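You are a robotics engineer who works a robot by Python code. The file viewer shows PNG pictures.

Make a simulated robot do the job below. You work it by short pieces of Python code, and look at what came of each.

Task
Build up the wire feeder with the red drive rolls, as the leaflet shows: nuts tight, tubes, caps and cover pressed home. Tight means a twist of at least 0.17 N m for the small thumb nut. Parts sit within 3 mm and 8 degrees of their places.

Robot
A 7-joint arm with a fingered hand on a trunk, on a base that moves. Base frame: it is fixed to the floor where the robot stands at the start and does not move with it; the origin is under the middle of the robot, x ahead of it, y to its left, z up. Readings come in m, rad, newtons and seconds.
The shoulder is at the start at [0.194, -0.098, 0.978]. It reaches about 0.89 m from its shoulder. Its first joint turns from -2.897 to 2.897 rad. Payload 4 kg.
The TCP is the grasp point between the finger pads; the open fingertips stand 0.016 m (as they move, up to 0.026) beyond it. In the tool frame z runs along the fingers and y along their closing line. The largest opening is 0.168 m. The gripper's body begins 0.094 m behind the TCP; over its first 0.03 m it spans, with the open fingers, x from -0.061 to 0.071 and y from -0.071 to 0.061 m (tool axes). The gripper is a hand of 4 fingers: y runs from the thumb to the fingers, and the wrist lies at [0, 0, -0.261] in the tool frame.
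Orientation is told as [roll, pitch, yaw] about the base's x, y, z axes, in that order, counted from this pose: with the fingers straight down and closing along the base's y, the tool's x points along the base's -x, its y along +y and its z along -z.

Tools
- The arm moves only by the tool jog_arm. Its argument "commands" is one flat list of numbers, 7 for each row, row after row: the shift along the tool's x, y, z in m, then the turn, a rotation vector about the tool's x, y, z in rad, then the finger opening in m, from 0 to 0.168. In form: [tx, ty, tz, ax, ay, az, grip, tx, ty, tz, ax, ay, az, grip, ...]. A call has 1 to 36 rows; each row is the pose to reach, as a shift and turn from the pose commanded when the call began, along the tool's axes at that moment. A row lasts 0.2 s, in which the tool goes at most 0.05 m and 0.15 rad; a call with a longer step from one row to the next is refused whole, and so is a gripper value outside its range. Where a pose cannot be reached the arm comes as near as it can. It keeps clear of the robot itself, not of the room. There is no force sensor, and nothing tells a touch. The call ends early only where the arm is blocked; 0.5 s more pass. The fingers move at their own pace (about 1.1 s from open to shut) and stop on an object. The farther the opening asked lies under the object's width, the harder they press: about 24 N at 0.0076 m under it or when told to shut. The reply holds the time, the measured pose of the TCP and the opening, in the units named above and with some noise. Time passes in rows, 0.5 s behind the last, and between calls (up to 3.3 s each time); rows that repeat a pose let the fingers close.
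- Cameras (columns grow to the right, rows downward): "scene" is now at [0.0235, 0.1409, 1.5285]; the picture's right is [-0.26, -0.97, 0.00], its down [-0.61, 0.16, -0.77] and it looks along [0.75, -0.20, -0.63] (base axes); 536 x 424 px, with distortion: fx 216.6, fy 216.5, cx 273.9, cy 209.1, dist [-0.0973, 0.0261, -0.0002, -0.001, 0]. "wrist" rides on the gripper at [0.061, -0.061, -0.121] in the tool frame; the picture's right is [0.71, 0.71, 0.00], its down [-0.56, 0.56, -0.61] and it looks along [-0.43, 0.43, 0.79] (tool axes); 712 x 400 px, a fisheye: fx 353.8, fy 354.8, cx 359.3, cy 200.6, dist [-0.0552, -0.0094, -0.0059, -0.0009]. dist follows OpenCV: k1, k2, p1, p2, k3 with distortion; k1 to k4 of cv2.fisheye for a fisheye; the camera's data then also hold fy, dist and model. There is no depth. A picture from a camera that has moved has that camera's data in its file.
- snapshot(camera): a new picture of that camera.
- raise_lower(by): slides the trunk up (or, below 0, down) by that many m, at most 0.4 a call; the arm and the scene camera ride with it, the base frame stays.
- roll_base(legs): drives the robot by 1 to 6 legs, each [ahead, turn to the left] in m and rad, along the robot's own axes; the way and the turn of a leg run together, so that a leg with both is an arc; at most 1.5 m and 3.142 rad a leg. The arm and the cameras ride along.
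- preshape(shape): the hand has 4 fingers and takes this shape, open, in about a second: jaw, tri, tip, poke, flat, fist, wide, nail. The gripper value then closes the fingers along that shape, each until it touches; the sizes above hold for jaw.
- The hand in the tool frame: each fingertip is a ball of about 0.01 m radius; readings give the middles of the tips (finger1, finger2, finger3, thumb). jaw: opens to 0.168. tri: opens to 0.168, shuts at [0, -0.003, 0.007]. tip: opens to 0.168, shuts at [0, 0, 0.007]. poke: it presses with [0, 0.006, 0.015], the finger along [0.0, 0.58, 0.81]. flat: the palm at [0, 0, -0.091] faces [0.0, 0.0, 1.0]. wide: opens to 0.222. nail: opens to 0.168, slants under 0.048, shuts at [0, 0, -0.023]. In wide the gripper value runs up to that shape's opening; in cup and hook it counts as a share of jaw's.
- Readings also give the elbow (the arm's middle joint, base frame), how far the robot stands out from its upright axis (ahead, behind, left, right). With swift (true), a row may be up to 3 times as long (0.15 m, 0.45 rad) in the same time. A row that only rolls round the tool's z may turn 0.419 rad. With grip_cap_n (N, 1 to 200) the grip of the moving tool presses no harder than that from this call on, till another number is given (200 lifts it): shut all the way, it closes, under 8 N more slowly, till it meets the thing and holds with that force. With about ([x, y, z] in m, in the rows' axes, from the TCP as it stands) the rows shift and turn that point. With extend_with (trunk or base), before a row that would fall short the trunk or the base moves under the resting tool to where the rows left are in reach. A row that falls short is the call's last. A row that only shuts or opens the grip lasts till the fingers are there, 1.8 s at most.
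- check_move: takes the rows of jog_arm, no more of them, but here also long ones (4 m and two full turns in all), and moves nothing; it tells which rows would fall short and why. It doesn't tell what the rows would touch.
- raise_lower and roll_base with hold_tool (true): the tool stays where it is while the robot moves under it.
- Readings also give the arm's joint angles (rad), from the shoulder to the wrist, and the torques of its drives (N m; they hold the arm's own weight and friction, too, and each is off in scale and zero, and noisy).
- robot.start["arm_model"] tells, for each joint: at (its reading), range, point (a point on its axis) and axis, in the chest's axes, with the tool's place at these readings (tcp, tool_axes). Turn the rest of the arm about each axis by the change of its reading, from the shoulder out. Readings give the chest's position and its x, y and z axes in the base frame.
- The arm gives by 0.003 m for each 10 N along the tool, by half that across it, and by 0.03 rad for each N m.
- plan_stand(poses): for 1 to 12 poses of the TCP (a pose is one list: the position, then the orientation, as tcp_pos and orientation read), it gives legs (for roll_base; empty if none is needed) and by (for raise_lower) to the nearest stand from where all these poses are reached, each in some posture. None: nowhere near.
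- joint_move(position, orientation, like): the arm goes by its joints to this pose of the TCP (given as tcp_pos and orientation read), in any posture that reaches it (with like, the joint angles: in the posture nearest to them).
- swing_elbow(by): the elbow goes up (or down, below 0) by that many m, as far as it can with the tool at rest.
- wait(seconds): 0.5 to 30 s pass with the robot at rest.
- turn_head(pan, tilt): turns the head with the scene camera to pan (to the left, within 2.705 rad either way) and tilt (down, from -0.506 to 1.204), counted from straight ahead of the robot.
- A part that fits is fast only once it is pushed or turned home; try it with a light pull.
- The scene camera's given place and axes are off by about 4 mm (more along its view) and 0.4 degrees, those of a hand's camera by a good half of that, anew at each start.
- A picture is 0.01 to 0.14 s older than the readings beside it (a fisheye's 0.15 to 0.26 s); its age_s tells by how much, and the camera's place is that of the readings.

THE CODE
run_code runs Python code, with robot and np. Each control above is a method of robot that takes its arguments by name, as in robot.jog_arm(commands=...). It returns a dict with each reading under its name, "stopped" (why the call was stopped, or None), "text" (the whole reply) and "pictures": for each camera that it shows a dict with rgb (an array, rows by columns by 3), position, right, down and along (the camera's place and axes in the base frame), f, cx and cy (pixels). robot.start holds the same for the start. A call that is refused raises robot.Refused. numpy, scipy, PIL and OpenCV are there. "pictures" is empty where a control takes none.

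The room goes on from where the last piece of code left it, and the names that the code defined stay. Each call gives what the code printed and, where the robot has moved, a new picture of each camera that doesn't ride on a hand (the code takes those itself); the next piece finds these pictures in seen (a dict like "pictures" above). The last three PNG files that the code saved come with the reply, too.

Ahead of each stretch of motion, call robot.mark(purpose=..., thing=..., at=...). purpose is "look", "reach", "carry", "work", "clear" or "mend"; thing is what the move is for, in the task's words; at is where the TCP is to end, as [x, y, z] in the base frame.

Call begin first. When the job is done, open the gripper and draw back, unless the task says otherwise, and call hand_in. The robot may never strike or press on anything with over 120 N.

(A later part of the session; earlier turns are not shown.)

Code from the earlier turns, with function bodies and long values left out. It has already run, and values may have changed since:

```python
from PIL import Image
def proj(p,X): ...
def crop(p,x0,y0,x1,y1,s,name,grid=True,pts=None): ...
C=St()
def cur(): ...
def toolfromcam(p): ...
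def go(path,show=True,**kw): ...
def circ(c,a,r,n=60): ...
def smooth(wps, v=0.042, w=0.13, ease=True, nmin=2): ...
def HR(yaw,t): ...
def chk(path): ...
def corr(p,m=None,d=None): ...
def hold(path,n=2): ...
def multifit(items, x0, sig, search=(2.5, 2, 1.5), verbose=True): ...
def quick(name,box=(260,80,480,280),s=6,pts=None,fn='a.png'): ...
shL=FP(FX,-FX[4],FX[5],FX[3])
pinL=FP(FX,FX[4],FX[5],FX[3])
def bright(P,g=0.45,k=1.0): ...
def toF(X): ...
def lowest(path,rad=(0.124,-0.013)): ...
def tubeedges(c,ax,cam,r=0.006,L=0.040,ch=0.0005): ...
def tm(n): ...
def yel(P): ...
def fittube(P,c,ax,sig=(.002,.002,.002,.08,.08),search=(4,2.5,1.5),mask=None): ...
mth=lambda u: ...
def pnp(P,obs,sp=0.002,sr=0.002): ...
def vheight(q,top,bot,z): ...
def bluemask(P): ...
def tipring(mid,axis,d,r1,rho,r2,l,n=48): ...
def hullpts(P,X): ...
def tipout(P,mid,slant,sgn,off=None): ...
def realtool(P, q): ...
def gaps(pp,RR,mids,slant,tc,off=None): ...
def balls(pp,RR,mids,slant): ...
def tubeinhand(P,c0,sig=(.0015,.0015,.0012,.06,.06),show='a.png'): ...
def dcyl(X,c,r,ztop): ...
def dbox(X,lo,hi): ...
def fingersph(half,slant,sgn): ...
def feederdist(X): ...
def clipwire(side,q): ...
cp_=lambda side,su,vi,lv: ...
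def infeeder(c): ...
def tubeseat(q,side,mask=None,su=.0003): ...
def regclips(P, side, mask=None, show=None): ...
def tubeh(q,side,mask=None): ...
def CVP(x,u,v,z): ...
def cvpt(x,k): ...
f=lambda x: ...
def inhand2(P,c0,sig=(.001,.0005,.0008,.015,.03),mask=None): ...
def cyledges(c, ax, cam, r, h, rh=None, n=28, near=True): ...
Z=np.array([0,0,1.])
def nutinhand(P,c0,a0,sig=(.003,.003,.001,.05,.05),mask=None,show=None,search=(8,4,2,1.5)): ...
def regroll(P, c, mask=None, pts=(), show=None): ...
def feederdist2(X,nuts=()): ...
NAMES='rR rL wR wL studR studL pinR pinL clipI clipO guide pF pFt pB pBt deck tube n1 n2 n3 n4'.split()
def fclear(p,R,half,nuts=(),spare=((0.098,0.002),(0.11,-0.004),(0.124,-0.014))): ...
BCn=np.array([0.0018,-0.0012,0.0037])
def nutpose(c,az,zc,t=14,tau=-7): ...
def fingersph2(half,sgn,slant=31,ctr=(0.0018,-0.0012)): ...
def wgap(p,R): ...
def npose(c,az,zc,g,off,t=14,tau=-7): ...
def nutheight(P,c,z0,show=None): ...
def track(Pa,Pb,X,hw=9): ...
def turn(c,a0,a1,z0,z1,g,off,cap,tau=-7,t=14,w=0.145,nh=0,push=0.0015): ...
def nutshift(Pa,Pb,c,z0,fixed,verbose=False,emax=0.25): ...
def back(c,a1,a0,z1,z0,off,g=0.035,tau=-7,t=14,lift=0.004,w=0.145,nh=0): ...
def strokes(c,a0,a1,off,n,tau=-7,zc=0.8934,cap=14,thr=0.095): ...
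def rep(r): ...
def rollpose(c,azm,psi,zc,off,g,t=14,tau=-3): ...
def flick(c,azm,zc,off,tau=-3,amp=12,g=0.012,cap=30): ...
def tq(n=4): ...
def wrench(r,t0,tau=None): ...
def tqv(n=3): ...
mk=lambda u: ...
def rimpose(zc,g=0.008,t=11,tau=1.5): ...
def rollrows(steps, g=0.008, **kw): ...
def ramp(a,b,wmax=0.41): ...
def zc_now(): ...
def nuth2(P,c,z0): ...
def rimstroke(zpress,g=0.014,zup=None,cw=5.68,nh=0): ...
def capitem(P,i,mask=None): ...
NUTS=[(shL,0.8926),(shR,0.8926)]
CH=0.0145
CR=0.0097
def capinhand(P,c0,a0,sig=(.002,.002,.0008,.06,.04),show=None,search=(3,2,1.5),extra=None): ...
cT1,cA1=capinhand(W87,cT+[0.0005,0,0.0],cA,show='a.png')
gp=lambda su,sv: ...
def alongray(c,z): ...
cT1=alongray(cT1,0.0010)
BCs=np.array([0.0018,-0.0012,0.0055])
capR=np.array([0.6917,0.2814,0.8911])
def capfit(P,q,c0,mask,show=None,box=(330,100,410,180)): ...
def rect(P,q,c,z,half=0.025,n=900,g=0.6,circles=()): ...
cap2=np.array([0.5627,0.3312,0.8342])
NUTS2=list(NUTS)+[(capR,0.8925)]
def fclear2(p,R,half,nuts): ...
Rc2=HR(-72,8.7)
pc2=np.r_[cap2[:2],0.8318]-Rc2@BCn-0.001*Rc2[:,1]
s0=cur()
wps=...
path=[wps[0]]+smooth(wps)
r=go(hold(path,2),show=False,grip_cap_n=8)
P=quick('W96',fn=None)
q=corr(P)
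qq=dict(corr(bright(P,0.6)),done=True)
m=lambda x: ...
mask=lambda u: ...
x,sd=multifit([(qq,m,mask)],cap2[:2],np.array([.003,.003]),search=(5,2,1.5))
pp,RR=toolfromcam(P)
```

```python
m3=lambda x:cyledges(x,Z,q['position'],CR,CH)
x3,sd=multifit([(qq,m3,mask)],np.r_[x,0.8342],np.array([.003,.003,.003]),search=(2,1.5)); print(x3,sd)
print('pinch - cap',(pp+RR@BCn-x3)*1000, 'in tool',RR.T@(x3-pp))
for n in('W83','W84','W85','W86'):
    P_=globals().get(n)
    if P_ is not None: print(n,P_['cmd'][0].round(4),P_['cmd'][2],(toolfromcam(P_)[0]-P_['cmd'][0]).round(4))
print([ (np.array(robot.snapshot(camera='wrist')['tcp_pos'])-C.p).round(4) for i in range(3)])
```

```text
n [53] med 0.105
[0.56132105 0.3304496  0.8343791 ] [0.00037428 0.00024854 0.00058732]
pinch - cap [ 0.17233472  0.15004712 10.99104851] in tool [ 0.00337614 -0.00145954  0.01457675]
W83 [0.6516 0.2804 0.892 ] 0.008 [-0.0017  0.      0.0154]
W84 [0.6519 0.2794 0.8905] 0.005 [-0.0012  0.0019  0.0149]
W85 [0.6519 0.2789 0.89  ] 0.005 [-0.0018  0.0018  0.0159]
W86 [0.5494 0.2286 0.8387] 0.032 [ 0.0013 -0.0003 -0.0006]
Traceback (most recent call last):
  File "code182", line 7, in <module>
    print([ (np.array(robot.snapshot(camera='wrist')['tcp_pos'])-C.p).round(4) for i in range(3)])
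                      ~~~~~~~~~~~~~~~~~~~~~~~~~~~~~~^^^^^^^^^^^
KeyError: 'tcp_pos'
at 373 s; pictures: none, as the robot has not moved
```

```python
Rc2b=HR(-72,8.2)
cb=C.p+C.R@BCn+np.array([-0.00015,-0.00015,-0.0135])-0.0006*Rc2[:,1]
pk=cb-Rc2b@BCn
path=smooth([cur(),(pk,Rc2b,0.025)],v=0.006)
r=go(hold(path,1),show=False); rep(r)
P=quick('W97',fn=None); q=corr(P); qq=dict(corr(bright(P,0.6)),done=True); pp,RR=toolfromcam(P)
m3=lambda x:cyledges(x,Z,q['position'],CR,CH)
x3,sd=multifit([(qq,m3,mask)],x3,np.array([.003,.003,.001]),search=(4,2,1.5)); print(x3,sd)
print('pinch - cap',(pp+RR@BCn-x3)*1000, 'in tool',RR.T@(x3-pp))
crop(qq,310,110,420,220,9,'a.png',pts=proj(q,m3(x3)[0]))
```

```text
t 374.4 w 0.0264 tau [0.04, 0.36, -11.38, -5.3, 0.39, 0.13, 0.01] err [-1.4  1.6  0.6] rot [ 0.1  -0.09 -0.29] tips [0.0002, 0.0217, 0.0055] [-0.0002, -0.022, 0.0057] gap 0.0821
n [49] med 0.20299999999999999
[0.55982949 0.33102588 0.83543059] [0.00039938 0.00032718 0.00064444]
pinch - cap [-0.77291285 -0.63119224 -0.90058029] in tool [ 0.0020306  -0.00026778  0.00275945]
at 374 s; pictures: scene, a.png
```

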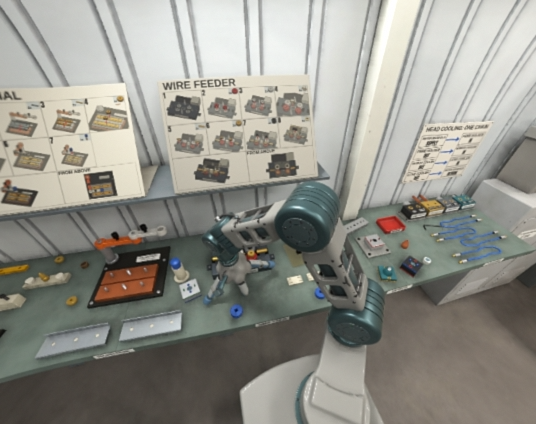

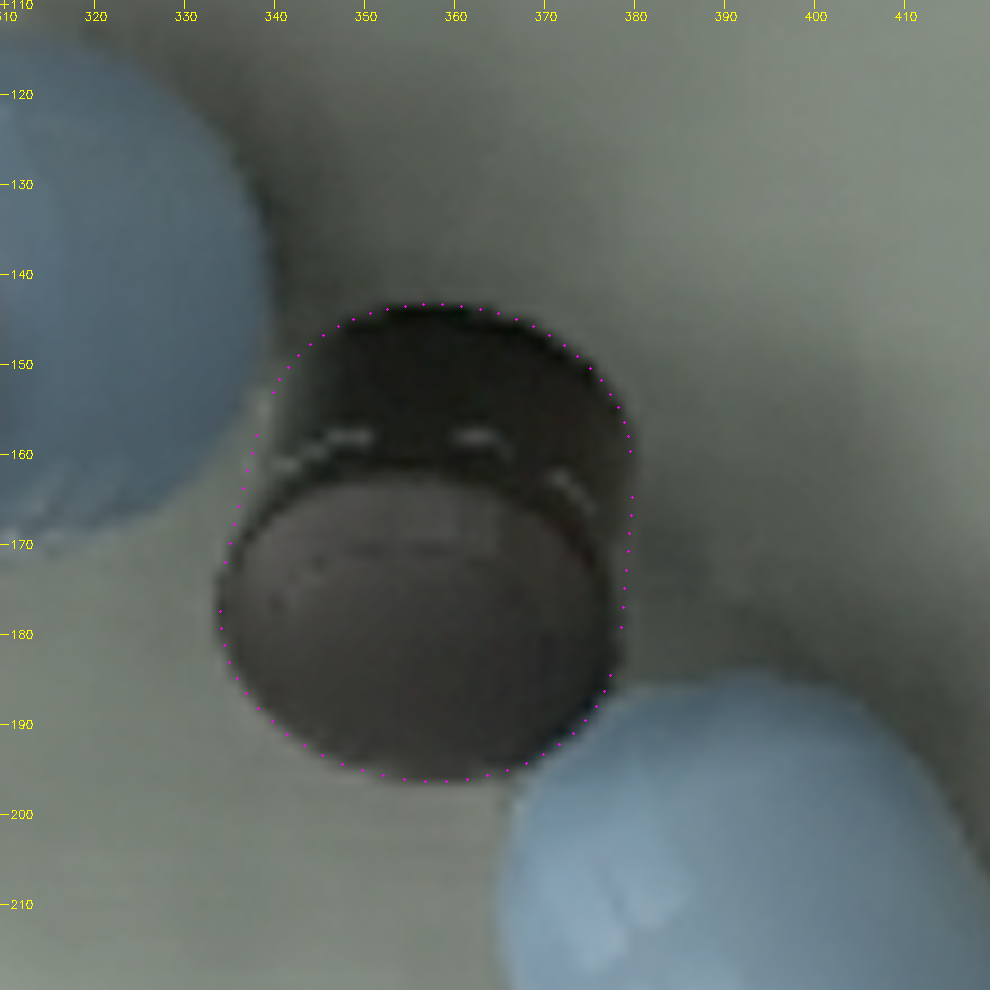

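```python
P=quick('W98',fn=None)
a_=np.hstack([crop(bright(W96,0.6),290,100,440,250,5,'a.png'),crop(bright(W98,0.6),290,100,440,250,5,'a.png')]); Image.fromarray(a_).save('a.png')
Image.fromarray(bright(P,0.6)['rgb']).resize((1424,800),Image.BICUBIC).save('b.png')
print(C.last['fingertips'], wrench(C.last,np.array([0.9, 0.09, -12.57, -5.06, 0.24, 0.13, 0.0])))
```

```text
[[0.1246, 0.0003, -0.0129], [0.0002, 0.0217, 0.0055], [-0.1239, -0.0003, -0.013], [-0.0002, -0.022, 0.0057]] [-0.5 -0.5  2.6]
at 374 s; pictures: a.png, b.png
```

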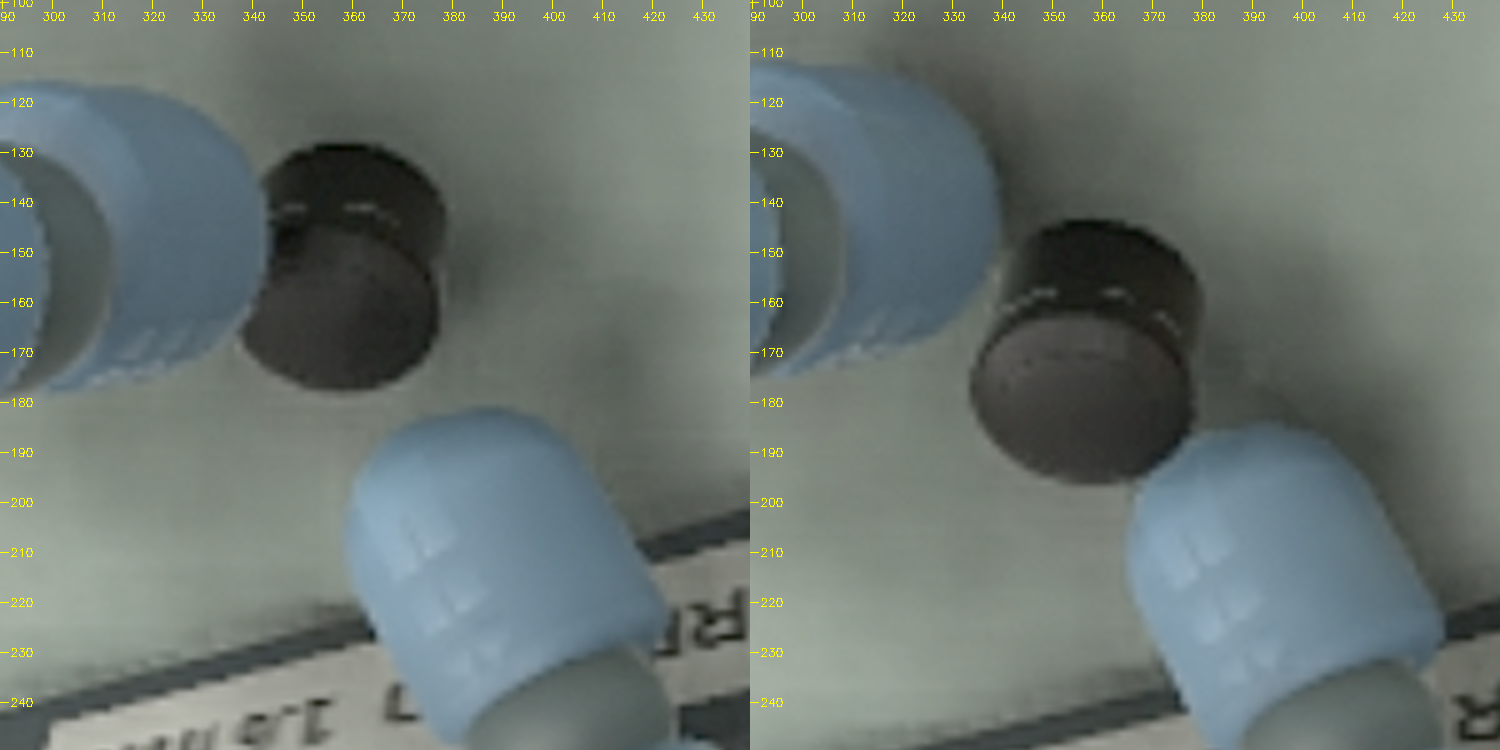

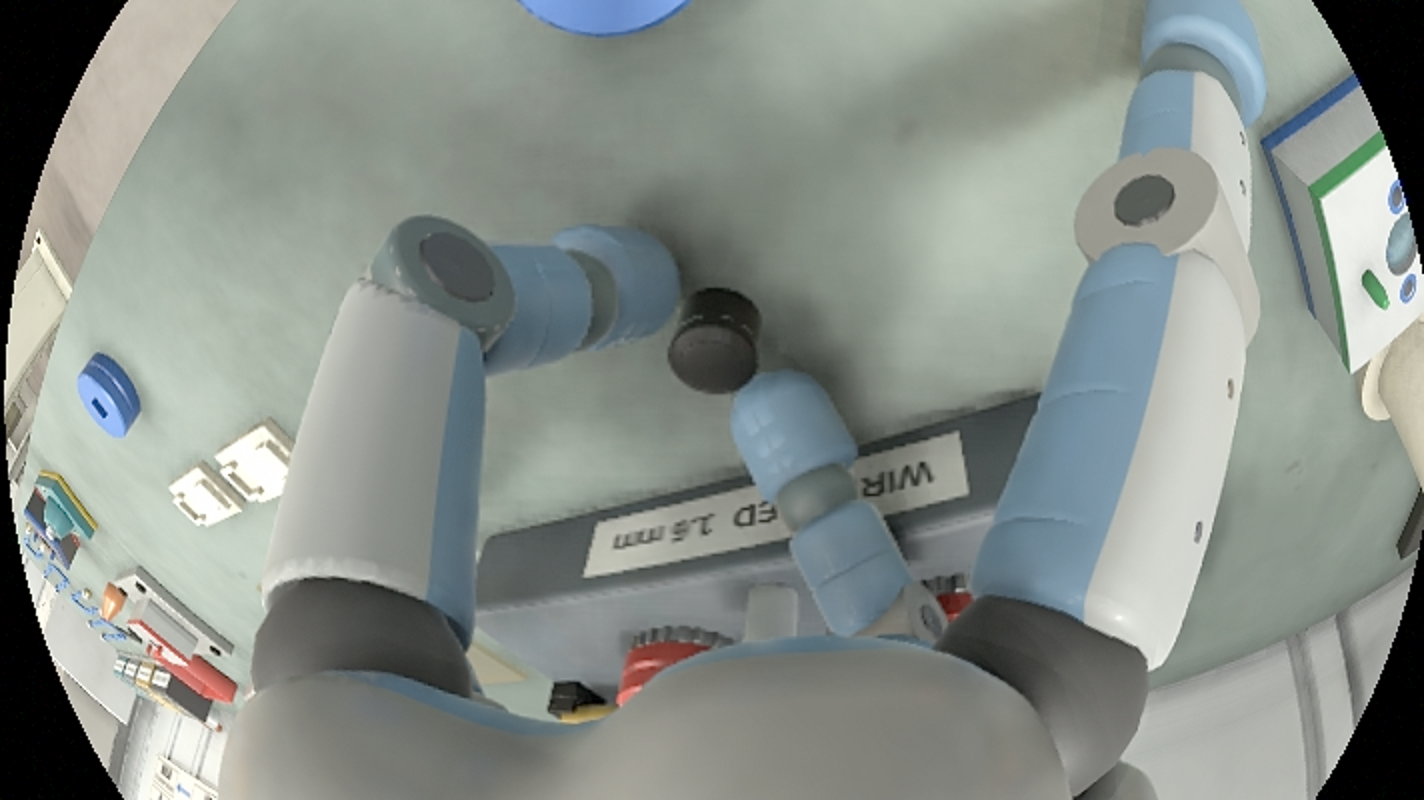

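```python
pk=C.p.copy(); Rk=C.R.copy()
path=[(pk,Rk,0.014)]+[(pk+np.array([-dx,0,dz]),Rk,0.014) for dx,dz in((0,0.001),(0.0005,0.008),(0.001,0.020),(0.002,0.036))]
# plan for the pin
for az in(-6,-3,0,3,6,10,14):
    R_=HR(az,18.3); p_=np.r_[0.6906,0.3607,0.8906-0.0027]-R_@BCn
    print(az,fclear2(p_,R_,0.0135+0.0093,NUTS2),fclear2(p_,R_,0.021,NUTS2)[0],wgap(p_,R_))
robot.mark(purpose="carry",thing="second black cap to the left rear pin",at=[0.6927,0.3615,0.8925])
r=go(path,show=False,grip_cap_n=8); rep(r)
P=quick('W99',fn=None)
c2,a2=capinhand(P,cT1,cA1,show='a.png'); print(alongray(c2,0.001))
```

```text
-6 ((-1.4, 'guide', 9), (0.6, 'deck', 0)) (-0.6, 'guide', 10) 6.7
-3 ((-0.5, 'guide', 9), (1.1, 'deck', 0)) (0.1, 'guide', 10) 7.1
0 ((0.5, 'guide', 9), (1.4, 'deck', 0)) (0.2, 'wL', 8) 7.3
3 ((0.6, 'wL', 8), (1.4, 'deck', 0)) (0.2, 'wL', 8) 7.3
6 ((0.6, 'wL', 8), (1.1, 'deck', 0)) (0.2, 'wL', 8) 7.0
10 ((0.6, 'wL', 8), (0.4, 'deck', 0)) (0.2, 'wL', 8) 6.3
14 ((0.6, 'wL', 8), (-0.7, 'deck', 0)) (0.2, 'wL', 8) 5.2
t 375.9 w 0.0205 tau [-0.03, 0.19, -12.28, -5.76, 0.4, 0.3, 0.07] err [-1.9  1.9 -1.6] rot [-0.16  0.13 -0.16] tips [0.0002, 0.0164, 0.006] [0.0001, -0.0182, 0.0058] gap 0.0708
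n [49] med 0.126
cap in hand [ 0.0016 -0.0011  0.0018] tilt [-0.6  1.6] sd [0.36 0.29 0.66] [1.  1.3]
[ 0.00193865 -0.00142225  0.001     ]
at 376 s; pictures: scene, a.png
```

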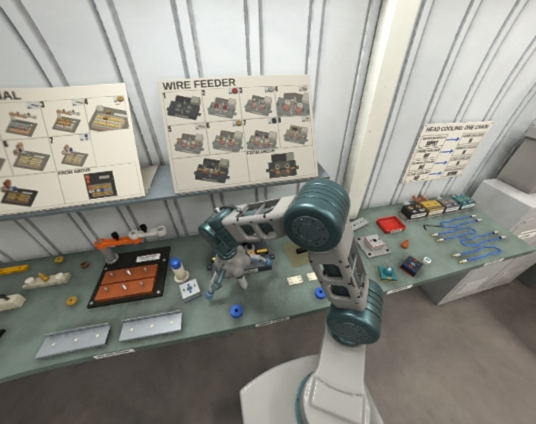

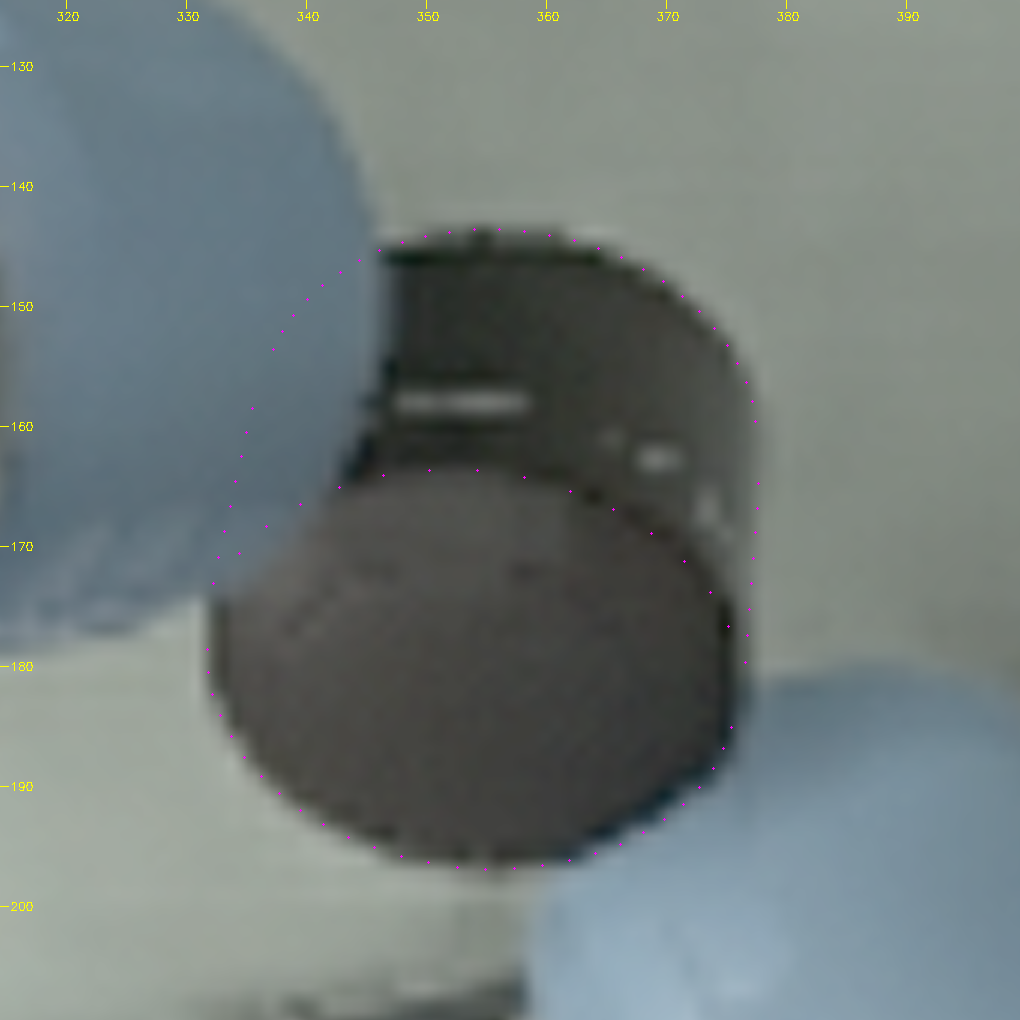

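```python
cT2=alongray(c2,0.001); cA2=a2
pinLt=np.array([pinL[0]+0.0005,pinL[1]+0.0004,0.8855]); print(pinLt)
RpL=HR(3,18.3); mouthT=cT2-cA2*CH
ppl=pinLt+[0,0,0.005]-RpL@mouthT-np.array([0.0005,0.0005,0])
wps=[cur(),(np.array([0.566,0.335,0.915]),HR(-64,10),0.014),(np.array([0.61,0.35,0.945]),HR(-35,14.5),0.014),(np.array([0.668,0.36,0.942]),HR(-3,18),0.014),(ppl+[-0.001,0,0.016],RpL,0.014),(ppl,RpL,0.014)]
path=smooth(wps)
for p,R,g in path: print(p.round(3),fclear2(p,R,0.021,NUTS2),wgap(p,R),round(float(feederdist2((p+R@mouthT)[None],NUTS2).min())*1000,1))
chk(path)
r=go(hold(path,2),show=False); rep(r)
P=quick('W100',fn=None)
c2,a2=capinhand(P,cT2,cA2,show='b.png'); cT2=alongray(c2,0.001); cA2=a2
q=regroll(P,shL); pp,RR=realtool(P,q)
top=pp+RR@cT2; A=RR@a2; print('top',top,'axis',np.rad2deg(np.arcsin(A[:2])),'mouth-pin',(top-A*CH-pinLt)*1000,'tool err',(pp-C.p)*1000)
crop(bright(P,0.6),300,80,460,240,6,'a.png',pts=proj(q,np.vstack([circ(np.r_[pinLt[:2],0.8766],Z,0.019,50),circ(np.r_[pinLt[:2],0.8766],Z,0.0045,20)])))
```

```text
[0.69067142 0.36055705 0.8855    ]
[0.563 0.332 0.896] ((25.7, 'pF', 3), (34.0, 'pFt', 13)) 69.0 56.1
[0.569 0.337 0.92 ] ((31.6, 'pFt', 1), (43.6, 'n2', 6)) 70.9 52.9
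[0.578 0.341 0.931] ((33.4, 'pFt', 0), (46.6, 'n2', 6)) 70.2 47.8
[0.589 0.344 0.939] ((36.5, 'pFt', 0), (55.2, 'n2', 6)) 67.1 41.6
[0.601 0.348 0.944] ((34.9, 'pFt', 8), (62.0, 'n3', 6)) 63.0 36.8
[0.613 0.351 0.945] ((27.2, 'pFt', 8), (54.4, 'pBt', 6)) 59.0 34.0
[0.624 0.353 0.945] ((22.5, 'pFt', 8), (49.2, 'pBt', 6)) 55.2 34.4
[0.636 0.355 0.944] ((21.9, 'pFt', 8), (49.7, 'pBt', 6)) 50.3 36.1
[0.649 0.357 0.944] ((26.6, 'pFt', 8), (55.2, 'pBt', 6)) 43.0 35.1
[0.664 0.36  0.942] ((36.3, 'n1', 0), (53.1, 'pF', 0)) 32.0 34.0
[0.688 0.362 0.924] ((21.4, 'pBt', 8), (26.7, 'deck', 0)) 10.5 22.7
[0.689 0.362 0.906] ((10.2, 'guide', 8), (10.8, 'deck', 0)) 9.2 5.0
t 379.2 w 0.0205 tau [0.63, 0.46, -12.62, -6.38, 0.36, -0.3, 0.05] err [0.7 0.6 0.1] rot [-0.05 -0.09 -0.04] tips [0.0, 0.0177, 0.0059] [0.0001, -0.0182, 0.0058] gap 0.0119
n [47] med 0.27299999999999996
cap in hand [ 0.0027 -0.0023 -0.001 ] tilt [ 1.2 -0.2] sd [0.39 0.38 0.81] [0.8 1.2]
roll fix [ 0.7  -1.53 -0.14  0.03 -0.01  0.05] n 75 res 0.19
top [0.68932474 0.36113601 0.90391353] axis [-10.91477647   0.56848477] mouth-pin [1.3988808  0.43508874 4.17656061] tool err [ 1.40262785  0.75017466 -0.93757177]
at 379 s; pictures: scene, b.png, a.png
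```

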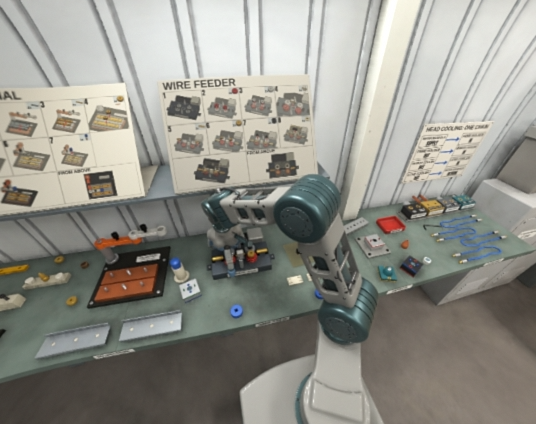

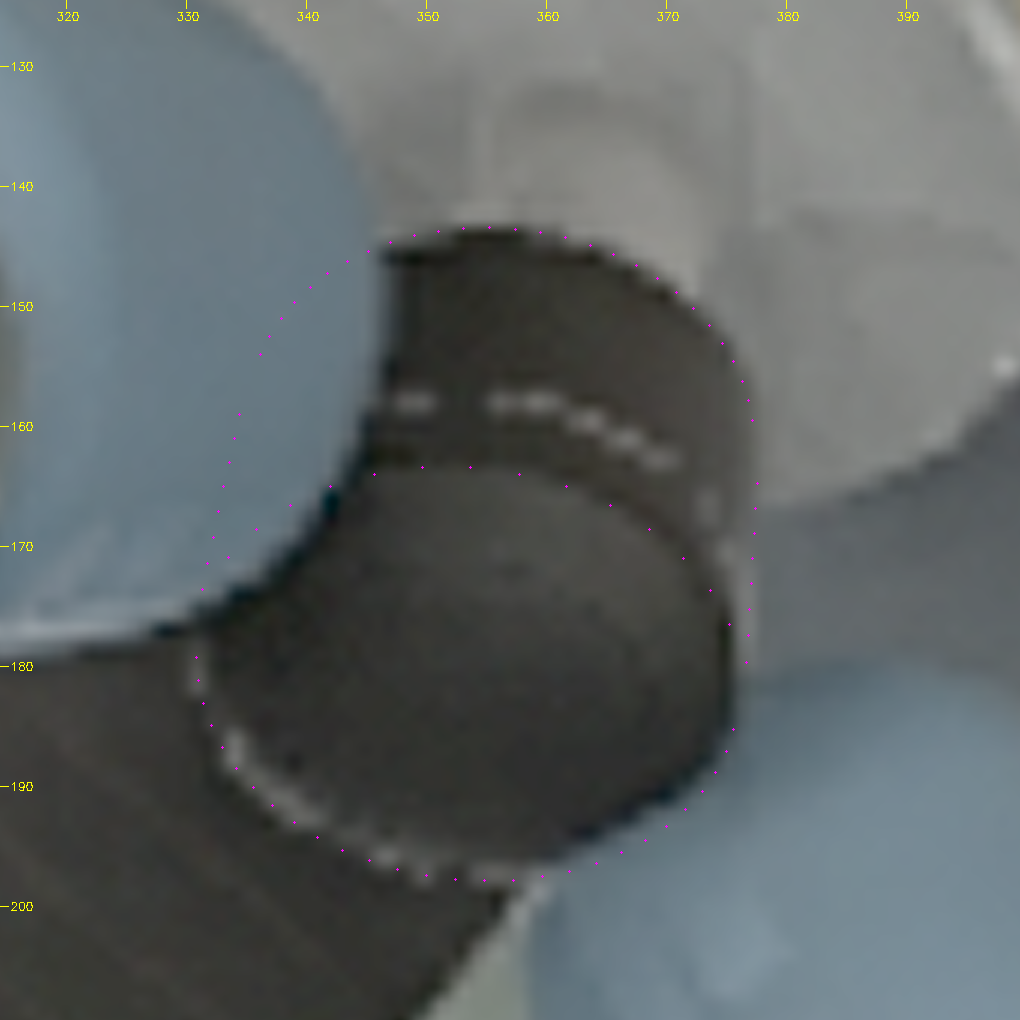

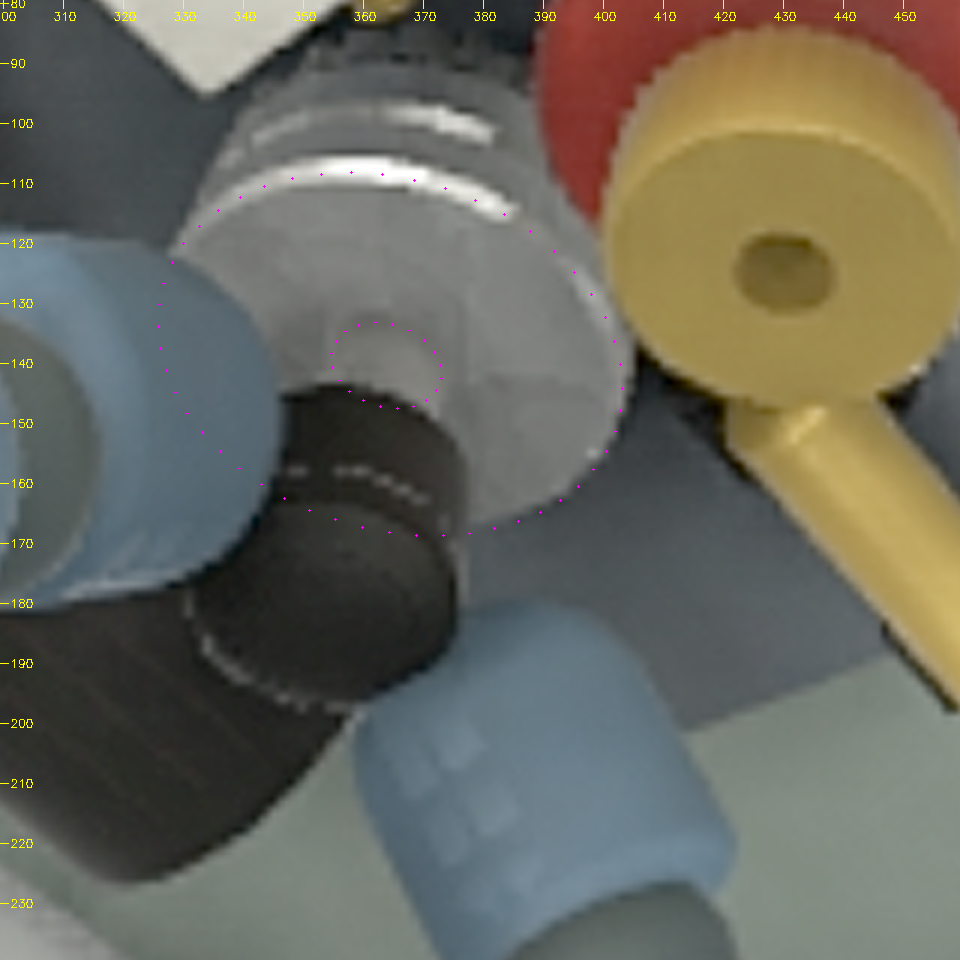

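```python
pa=C.p.copy(); Ra=C.R.copy(); tq0=np.array(C.last['joint torques'])
robot.mark(purpose="carry",thing="second black cap onto the left rear pin",at=list(map(float,pa+[0.0013,-0.0004,-0.0135])))
path=[(pa+np.array(d)*1e-3,Ra,0.014) for d in[(-0.5,-0.2,-1.5),(-0.7,-0.3,-3.3),(-0.7,-0.3,-5.0),(-0.3,-0.3,-6.7),(0.3,-0.3,-8.2),(0.8,-0.4,-9.7),(1.1,-0.4,-11.2),(1.3,-0.4,-12.5),(1.3,-0.4,-13.5)]]
r=go(hold(path,1),show=False); rep(r); print(wrench(r,tq0))
P=quick('W101',fn=None)
c,a=capinhand(P,cT2,cA2+np.array([-0.13,0,0]),show='b.png'); cT=alongray(c,0.001)
q=regroll(P,shL); pp,RR=realtool(P,q)
top=pp+RR@cT; A=RR@a; print('top',top,'axis',np.rad2deg(np.arcsin(A[:2])),'mouth-pin',(top-A*CH-pinLt)*1000,'tool err',(pp-C.p)*1000)
capL=np.r_[pinLt[:2],0.8911]
x=capfit(P,q,capL,lambda u:(u[:,1]<170)&(u[:,0]>350))
crop(bright(P,0.6),300,100,440,240,7,'a.png')
```

```text
t 381.7 w 0.0201 tau [-0.24, -0.15, -11.81, -5.64, 0.35, -0.19, 0.04] err [-1.3  2.2  0.3] rot [ 0.06 -0.09 -0.  ] tips [0.0005, 0.0175, 0.0061] [0.0001, -0.0182, 0.0058] gap 0.0125
[ 0.5 -0.7  1.9]
n [48] med 0.189
cap in hand [ 0.0021 -0.0019 -0.0007] tilt [ 0.2 -2. ] sd [0.34 0.33 0.67] [0.9 1.7]
roll fix [ 1.51 -0.51 -0.35  0.08 -0.18  0.01] n 77 res 0.21
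top [0.68990595 0.36092031 0.89136229] axis [-3.94065021 -0.90649032] mouth-pin [ 0.23101436  0.59266061 -8.60160724] tool err [ 0.21583086  0.55863408 -0.15181784]
n [22] med 0.105
cap top [0.6905 0.361  0.8909] [0.46 0.39 0.63]
at 382 s; pictures: scene, b.png, a.png
```

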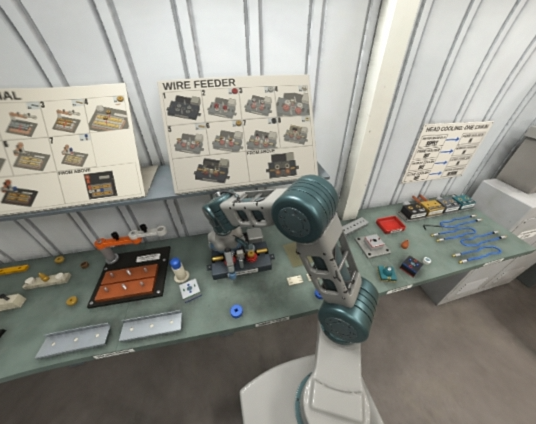

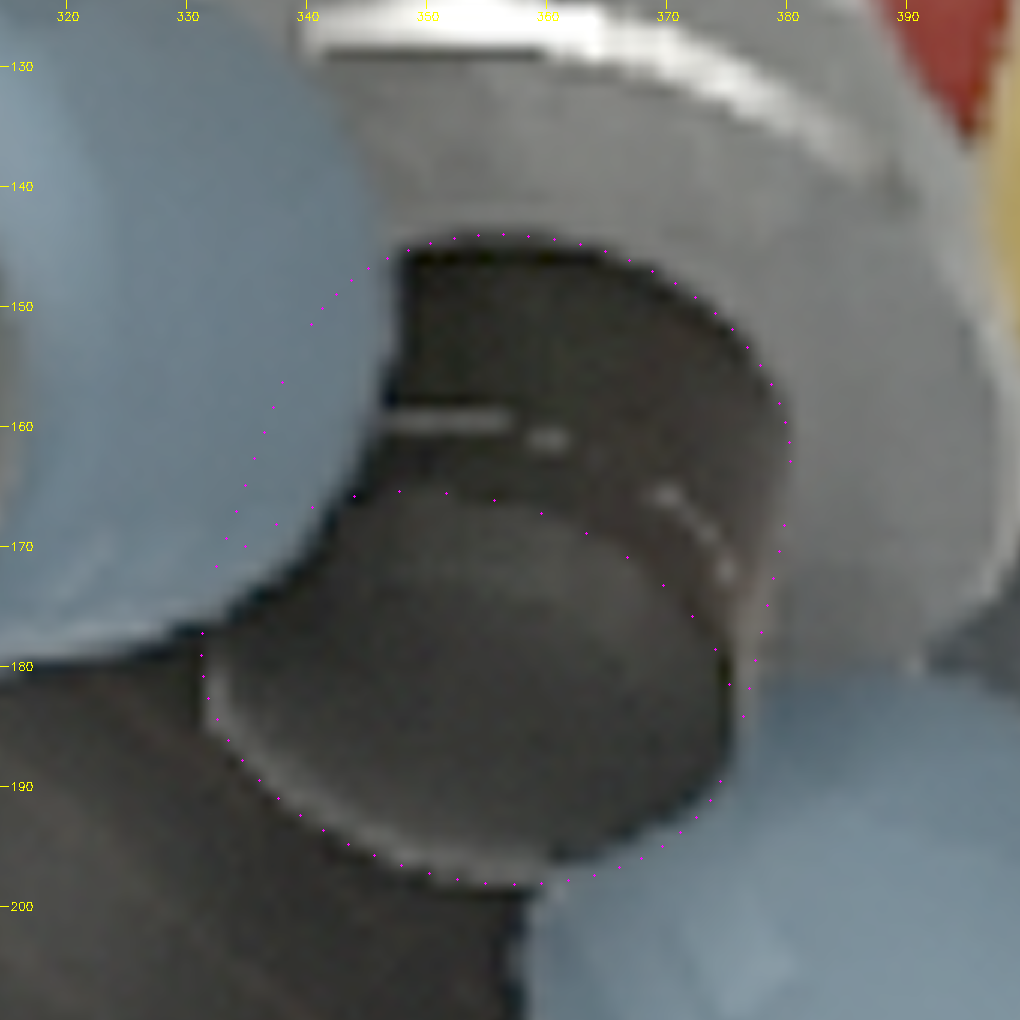

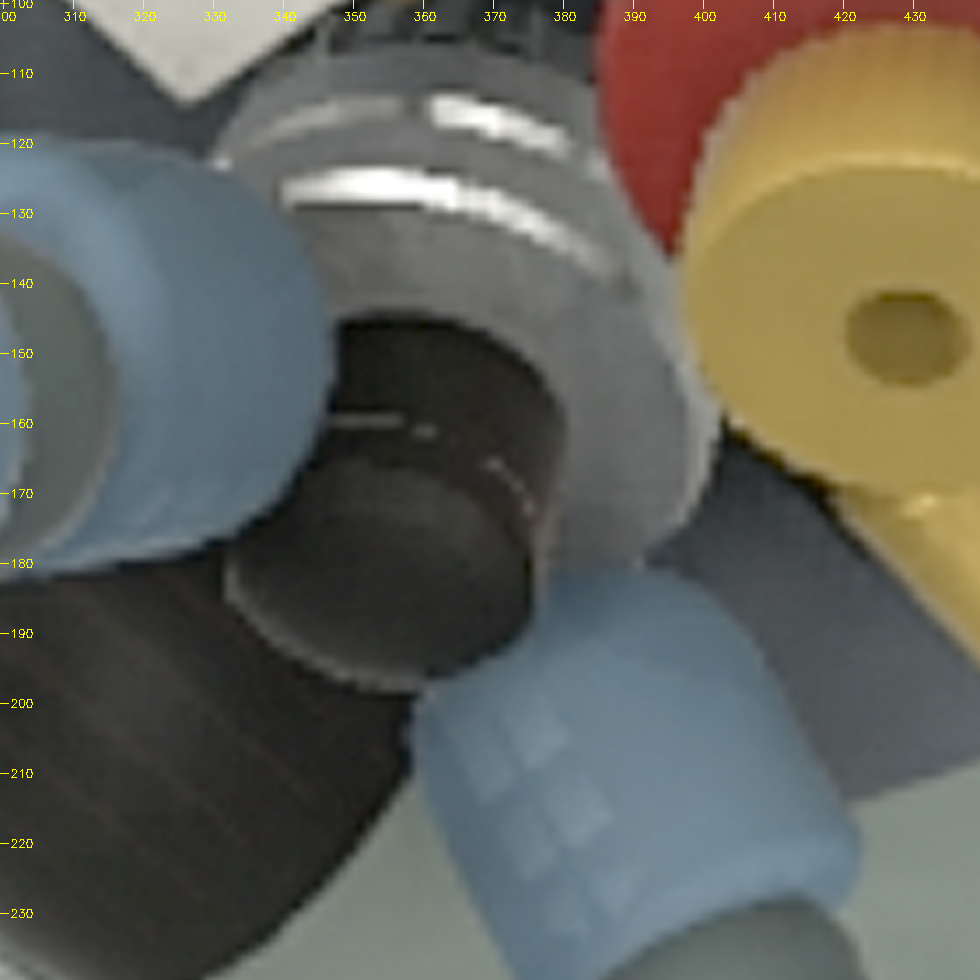

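```python
pa=C.p.copy(); Ra=C.R.copy()
capL=np.array([0.6906,0.3608,0.8911])
ptop=capL+[0,0,0.0112+0.0045]-Ra@BCs-np.array([0.0005,0.0005,0]); print(ptop-pa,wgap(ptop,Ra))
robot.mark(purpose="work",thing="press the second black cap home",at=list(map(float,ptop-[0,0,0.0155])))
path=[(pa+[0,0,0.0005],Ra,0.027),(pa+[0,0,0.002],Ra,0.027),(pa+(ptop-pa)*0.55,Ra,0.027),(ptop,Ra,0.021),(ptop,Ra,0.002)]
r=go(path,show=False); rep(r); tq0=np.array(r['joint torques'])
path=[(ptop-[0,0,d*1e-3],Ra,0.002) for d in(3,6,8.5,11,13.5,15.5)]
r=go(hold(path,1),show=False); rep(r); print(wrench(r,tq0))
P=quick('W102',fn=None)
crop(bright(P,0.6),300,80,440,220,7,'a.png')
q=regroll(P,shL); print('tool err',(realtool(P,q)[0]-C.p)*1000); x=capfit(P,q,capL,lambda u:(u[:,1]<150)&(u[:,0]>358),'c.png')
Image.fromarray(rect(P,q,x,0.8766,circles=[(x,0.0097),(x,0.019)])).save('b.png')
```

```text
[-4.62695446e-04  8.76791423e-05  1.97378079e-02] 8.3
t 384.6 w 0.0 tau [0.25, 0.28, -12.6, -6.32, 0.46, -0.3, 0.05] err [-1.1  0.1 -0.8] rot [ 0.06 -0.09 -0.  ] tips [-0.0001, 0.0066, 0.0063] [0.0001, -0.0069, 0.0063] gap 0.0111
t 386.1 w 0.0 tau [-1.18, -0.96, 0.11, 2.12, -1.6, 1.27, 0.09] err [-0.6  0.4 12.5] rot [ 0.48 -0.81 -0.16] tips [0.0, 0.0074, 0.0068] [0.0, -0.0055, 0.0066] gap 0.0156
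[-0.3 -3.4 29.2]
roll fix [ 1.51 -1.21 -0.61 -0.04 -0.14  0.06] n 77 res 0.21
tool err [ 0.49345162 -0.04697937 11.78016138]
n [25] med 0.20299999999999999
cap top [0.6905 0.361  0.8906] [0.42 0.34 0.62]
at 386 s; pictures: scene, a.png, c.png, b.png
```

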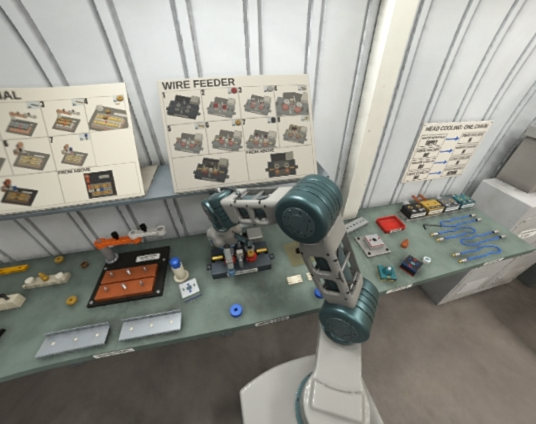

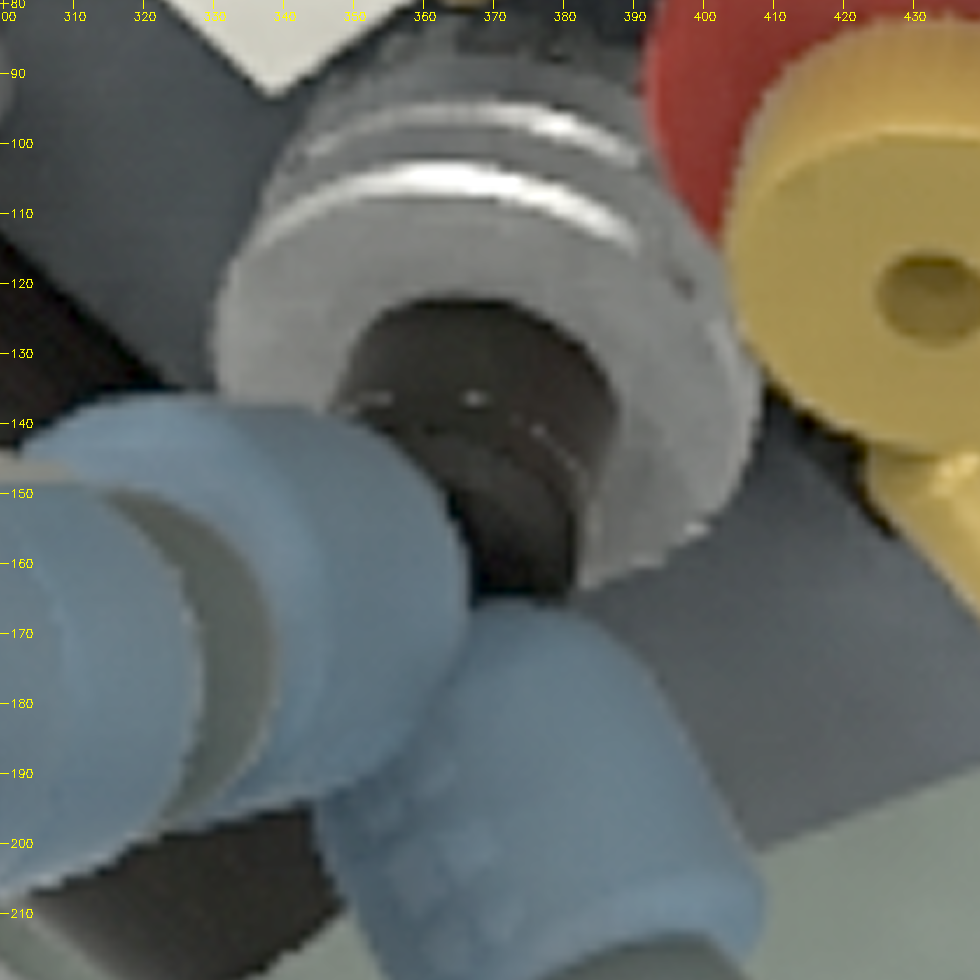

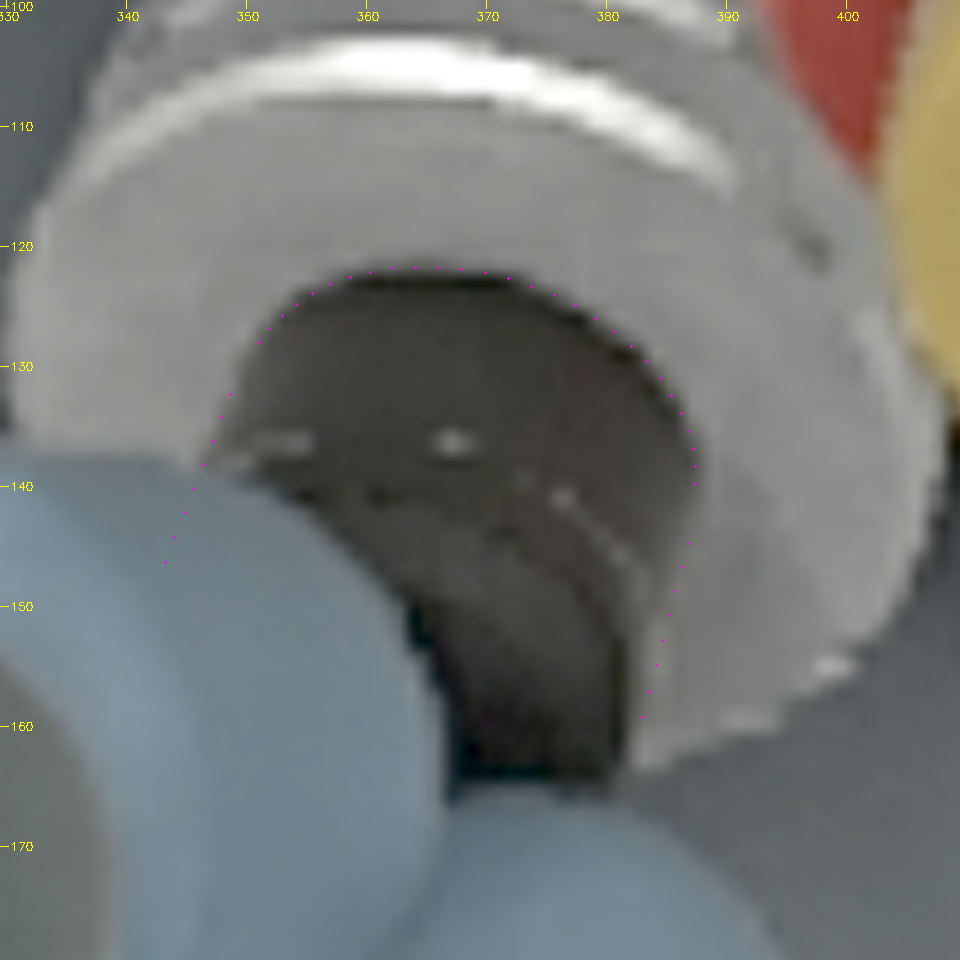

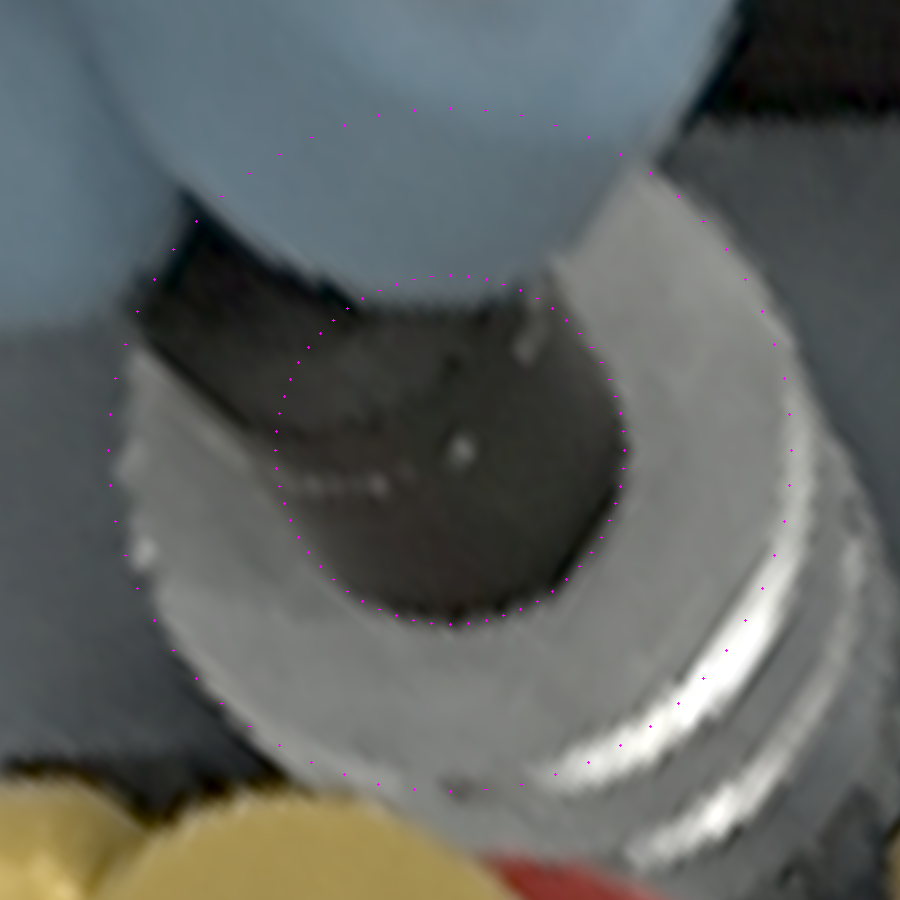

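```python
print(C.last['fingertips'],C.last['joint angles'])
print([ (j['range']) for j in robot.start['arm_model']['joints']] if 'joints' in robot.start['arm_model'] else robot.start['arm_model'].keys())
L=[]
for k,v in list(globals().items()):
    if isinstance(v,dict) and 'rgb' in v and v.get('model')=='fisheye' and k[0]=='W':
        q=corr(v); X=np.array([0.669,0.075,0.834]); u=proj(q,X)[0]; u2=proj(q,[0.68,-0.05,0.82])[0]
        if 20<u[0]<690 and 10<u[1]<330: L.append((round(float(np.linalg.norm(X-q['position'])),3),k,u.round(),u2.round()))
for l in sorted(L,key=lambda l:l[0])[:25]: print(l)
S=robot.start['pictures']['scene']; u=proj(S,[0.68,0.0,0.82])[0]; print(u)
crop(S,int(u[0])-60,int(u[1])-45,int(u[0])+70,int(u[1])+50,9,'a.png',pts=proj(S,[[0.682,-0.048,0.82],[0.669,0.075,0.844],[0.656,0.199,0.82]]))
```

```text
[[0.1082, 0.0004, -0.0007], [0.0, 0.0074, 0.0068], [-0.1069, 0.0007, -0.001], [0.0, -0.0055, 0.0066]] [0.525, -1.286, 0.37, 1.751, 0.305, 0.749, -1.052]
dict_keys(['at', 'range', 'point', 'axis', 'slides', 'tcp', 'tool_axes'])
(0.233, 'W43', array([149., 214.]), array([ 43., 109.]))
(0.242, 'W44', array([160., 195.]), array([57., 96.]))
(0.242, 'W50', array([236., 277.]), array([ 98., 167.]))
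(0.257, 'W10', array([78., 22.]), array([32.,  5.]))
(0.258, 'W51', array([246., 257.]), array([116., 154.]))
(0.261, 'W42', array([405., 323.]), array([308., 373.]))
(0.262, 'W81', array([93., 12.]), array([42., -3.]))
(0.263, 'W9', array([90., 15.]), array([40., -0.]))
(0.264, 'W39', array([410., 322.]), array([314., 361.]))
(0.265, 'W31', array([410., 323.]), array([313., 372.]))
(0.269, 'W26', array([406., 308.]), array([311., 361.]))
(0.274, 'W28', array([405., 306.]), array([312., 359.]))
(0.276, 'W32', array([407., 300.]), array([314., 343.]))
(0.28, 'W86', array([111., 226.]), array([ 37., 176.]))
(0.295, 'W85', array([106.,  75.]), array([48., 72.]))
(0.31, 'W17', array([131., 181.]), array([56., 86.]))
(0.327, 'W2', array([109., 137.]), array([47., 70.]))
(0.342, 'W5', array([208., 312.]), array([128., 279.]))
(0.342, 'W6', array([208., 312.]), array([128., 279.]))
(0.342, 'W7', array([208., 312.]), array([128., 279.]))
(0.343, 'W4', array([207., 310.]), array([128., 278.]))
(0.348, 'W60', array([78., 15.]), array([47.,  8.]))
(0.349, 'W3', array([214., 293.]), array([134., 265.]))
(0.353, 'W68', array([77., 30.]), array([46., 22.]))
(0.358, 'W14', array([ 75., 146.]), array([29., 94.]))
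[266.63139529 236.61568952]
at 386 s; pictures: a.png
```

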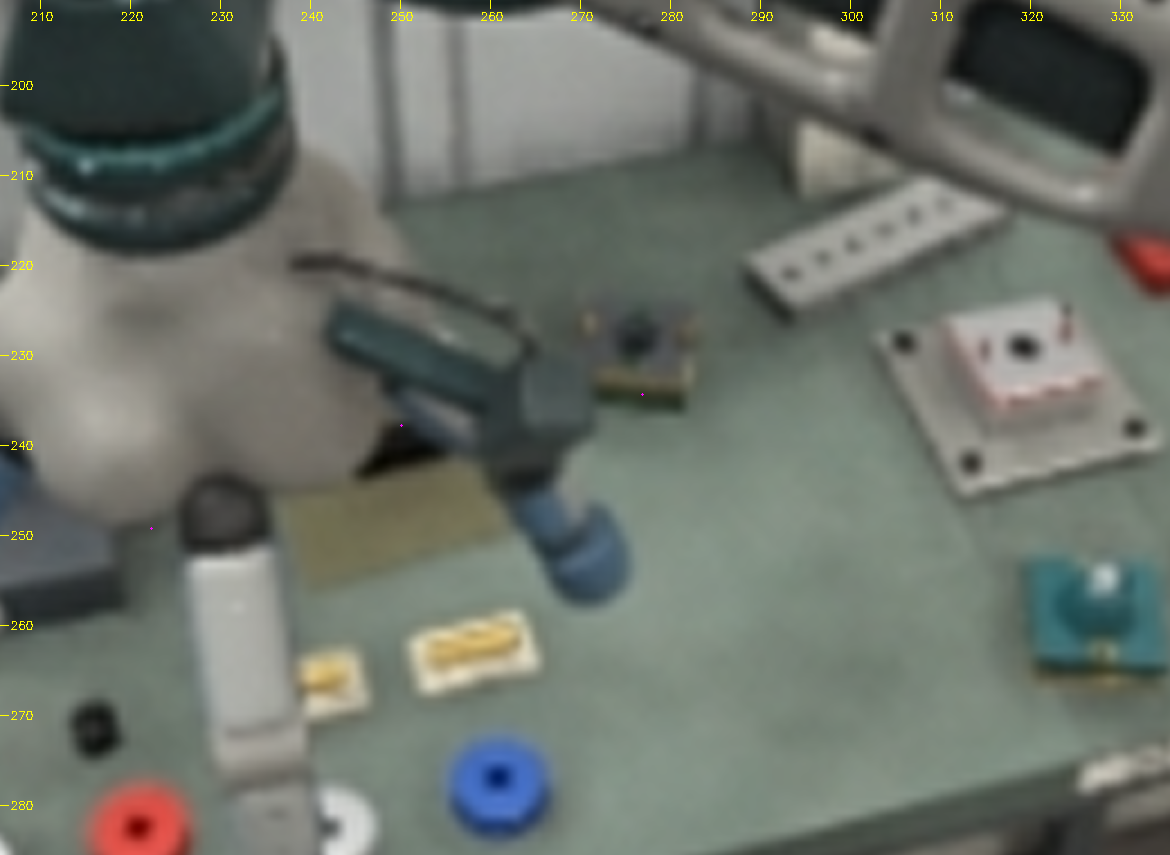

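```python
crop(bright(W50,0.7),60,110,300,330,5,'a.png')
crop(bright(W51,0.7),80,100,320,320,5,'b.png')
crop(bright(W43,0.7),10,60,230,280,5,'c.png')
print(robot.start['arm_model']['range'])
```

```text
[[-2.86234, 2.86234], [-2.35619, 2.35619], [-1.46608, 2.05949], [0.03491, 2.56563], [-1.46608, 1.46608], [-2.00713, 2.00713], [-3.00197, 3.00197]]
at 386 s; pictures: a.png, b.png, c.png
```

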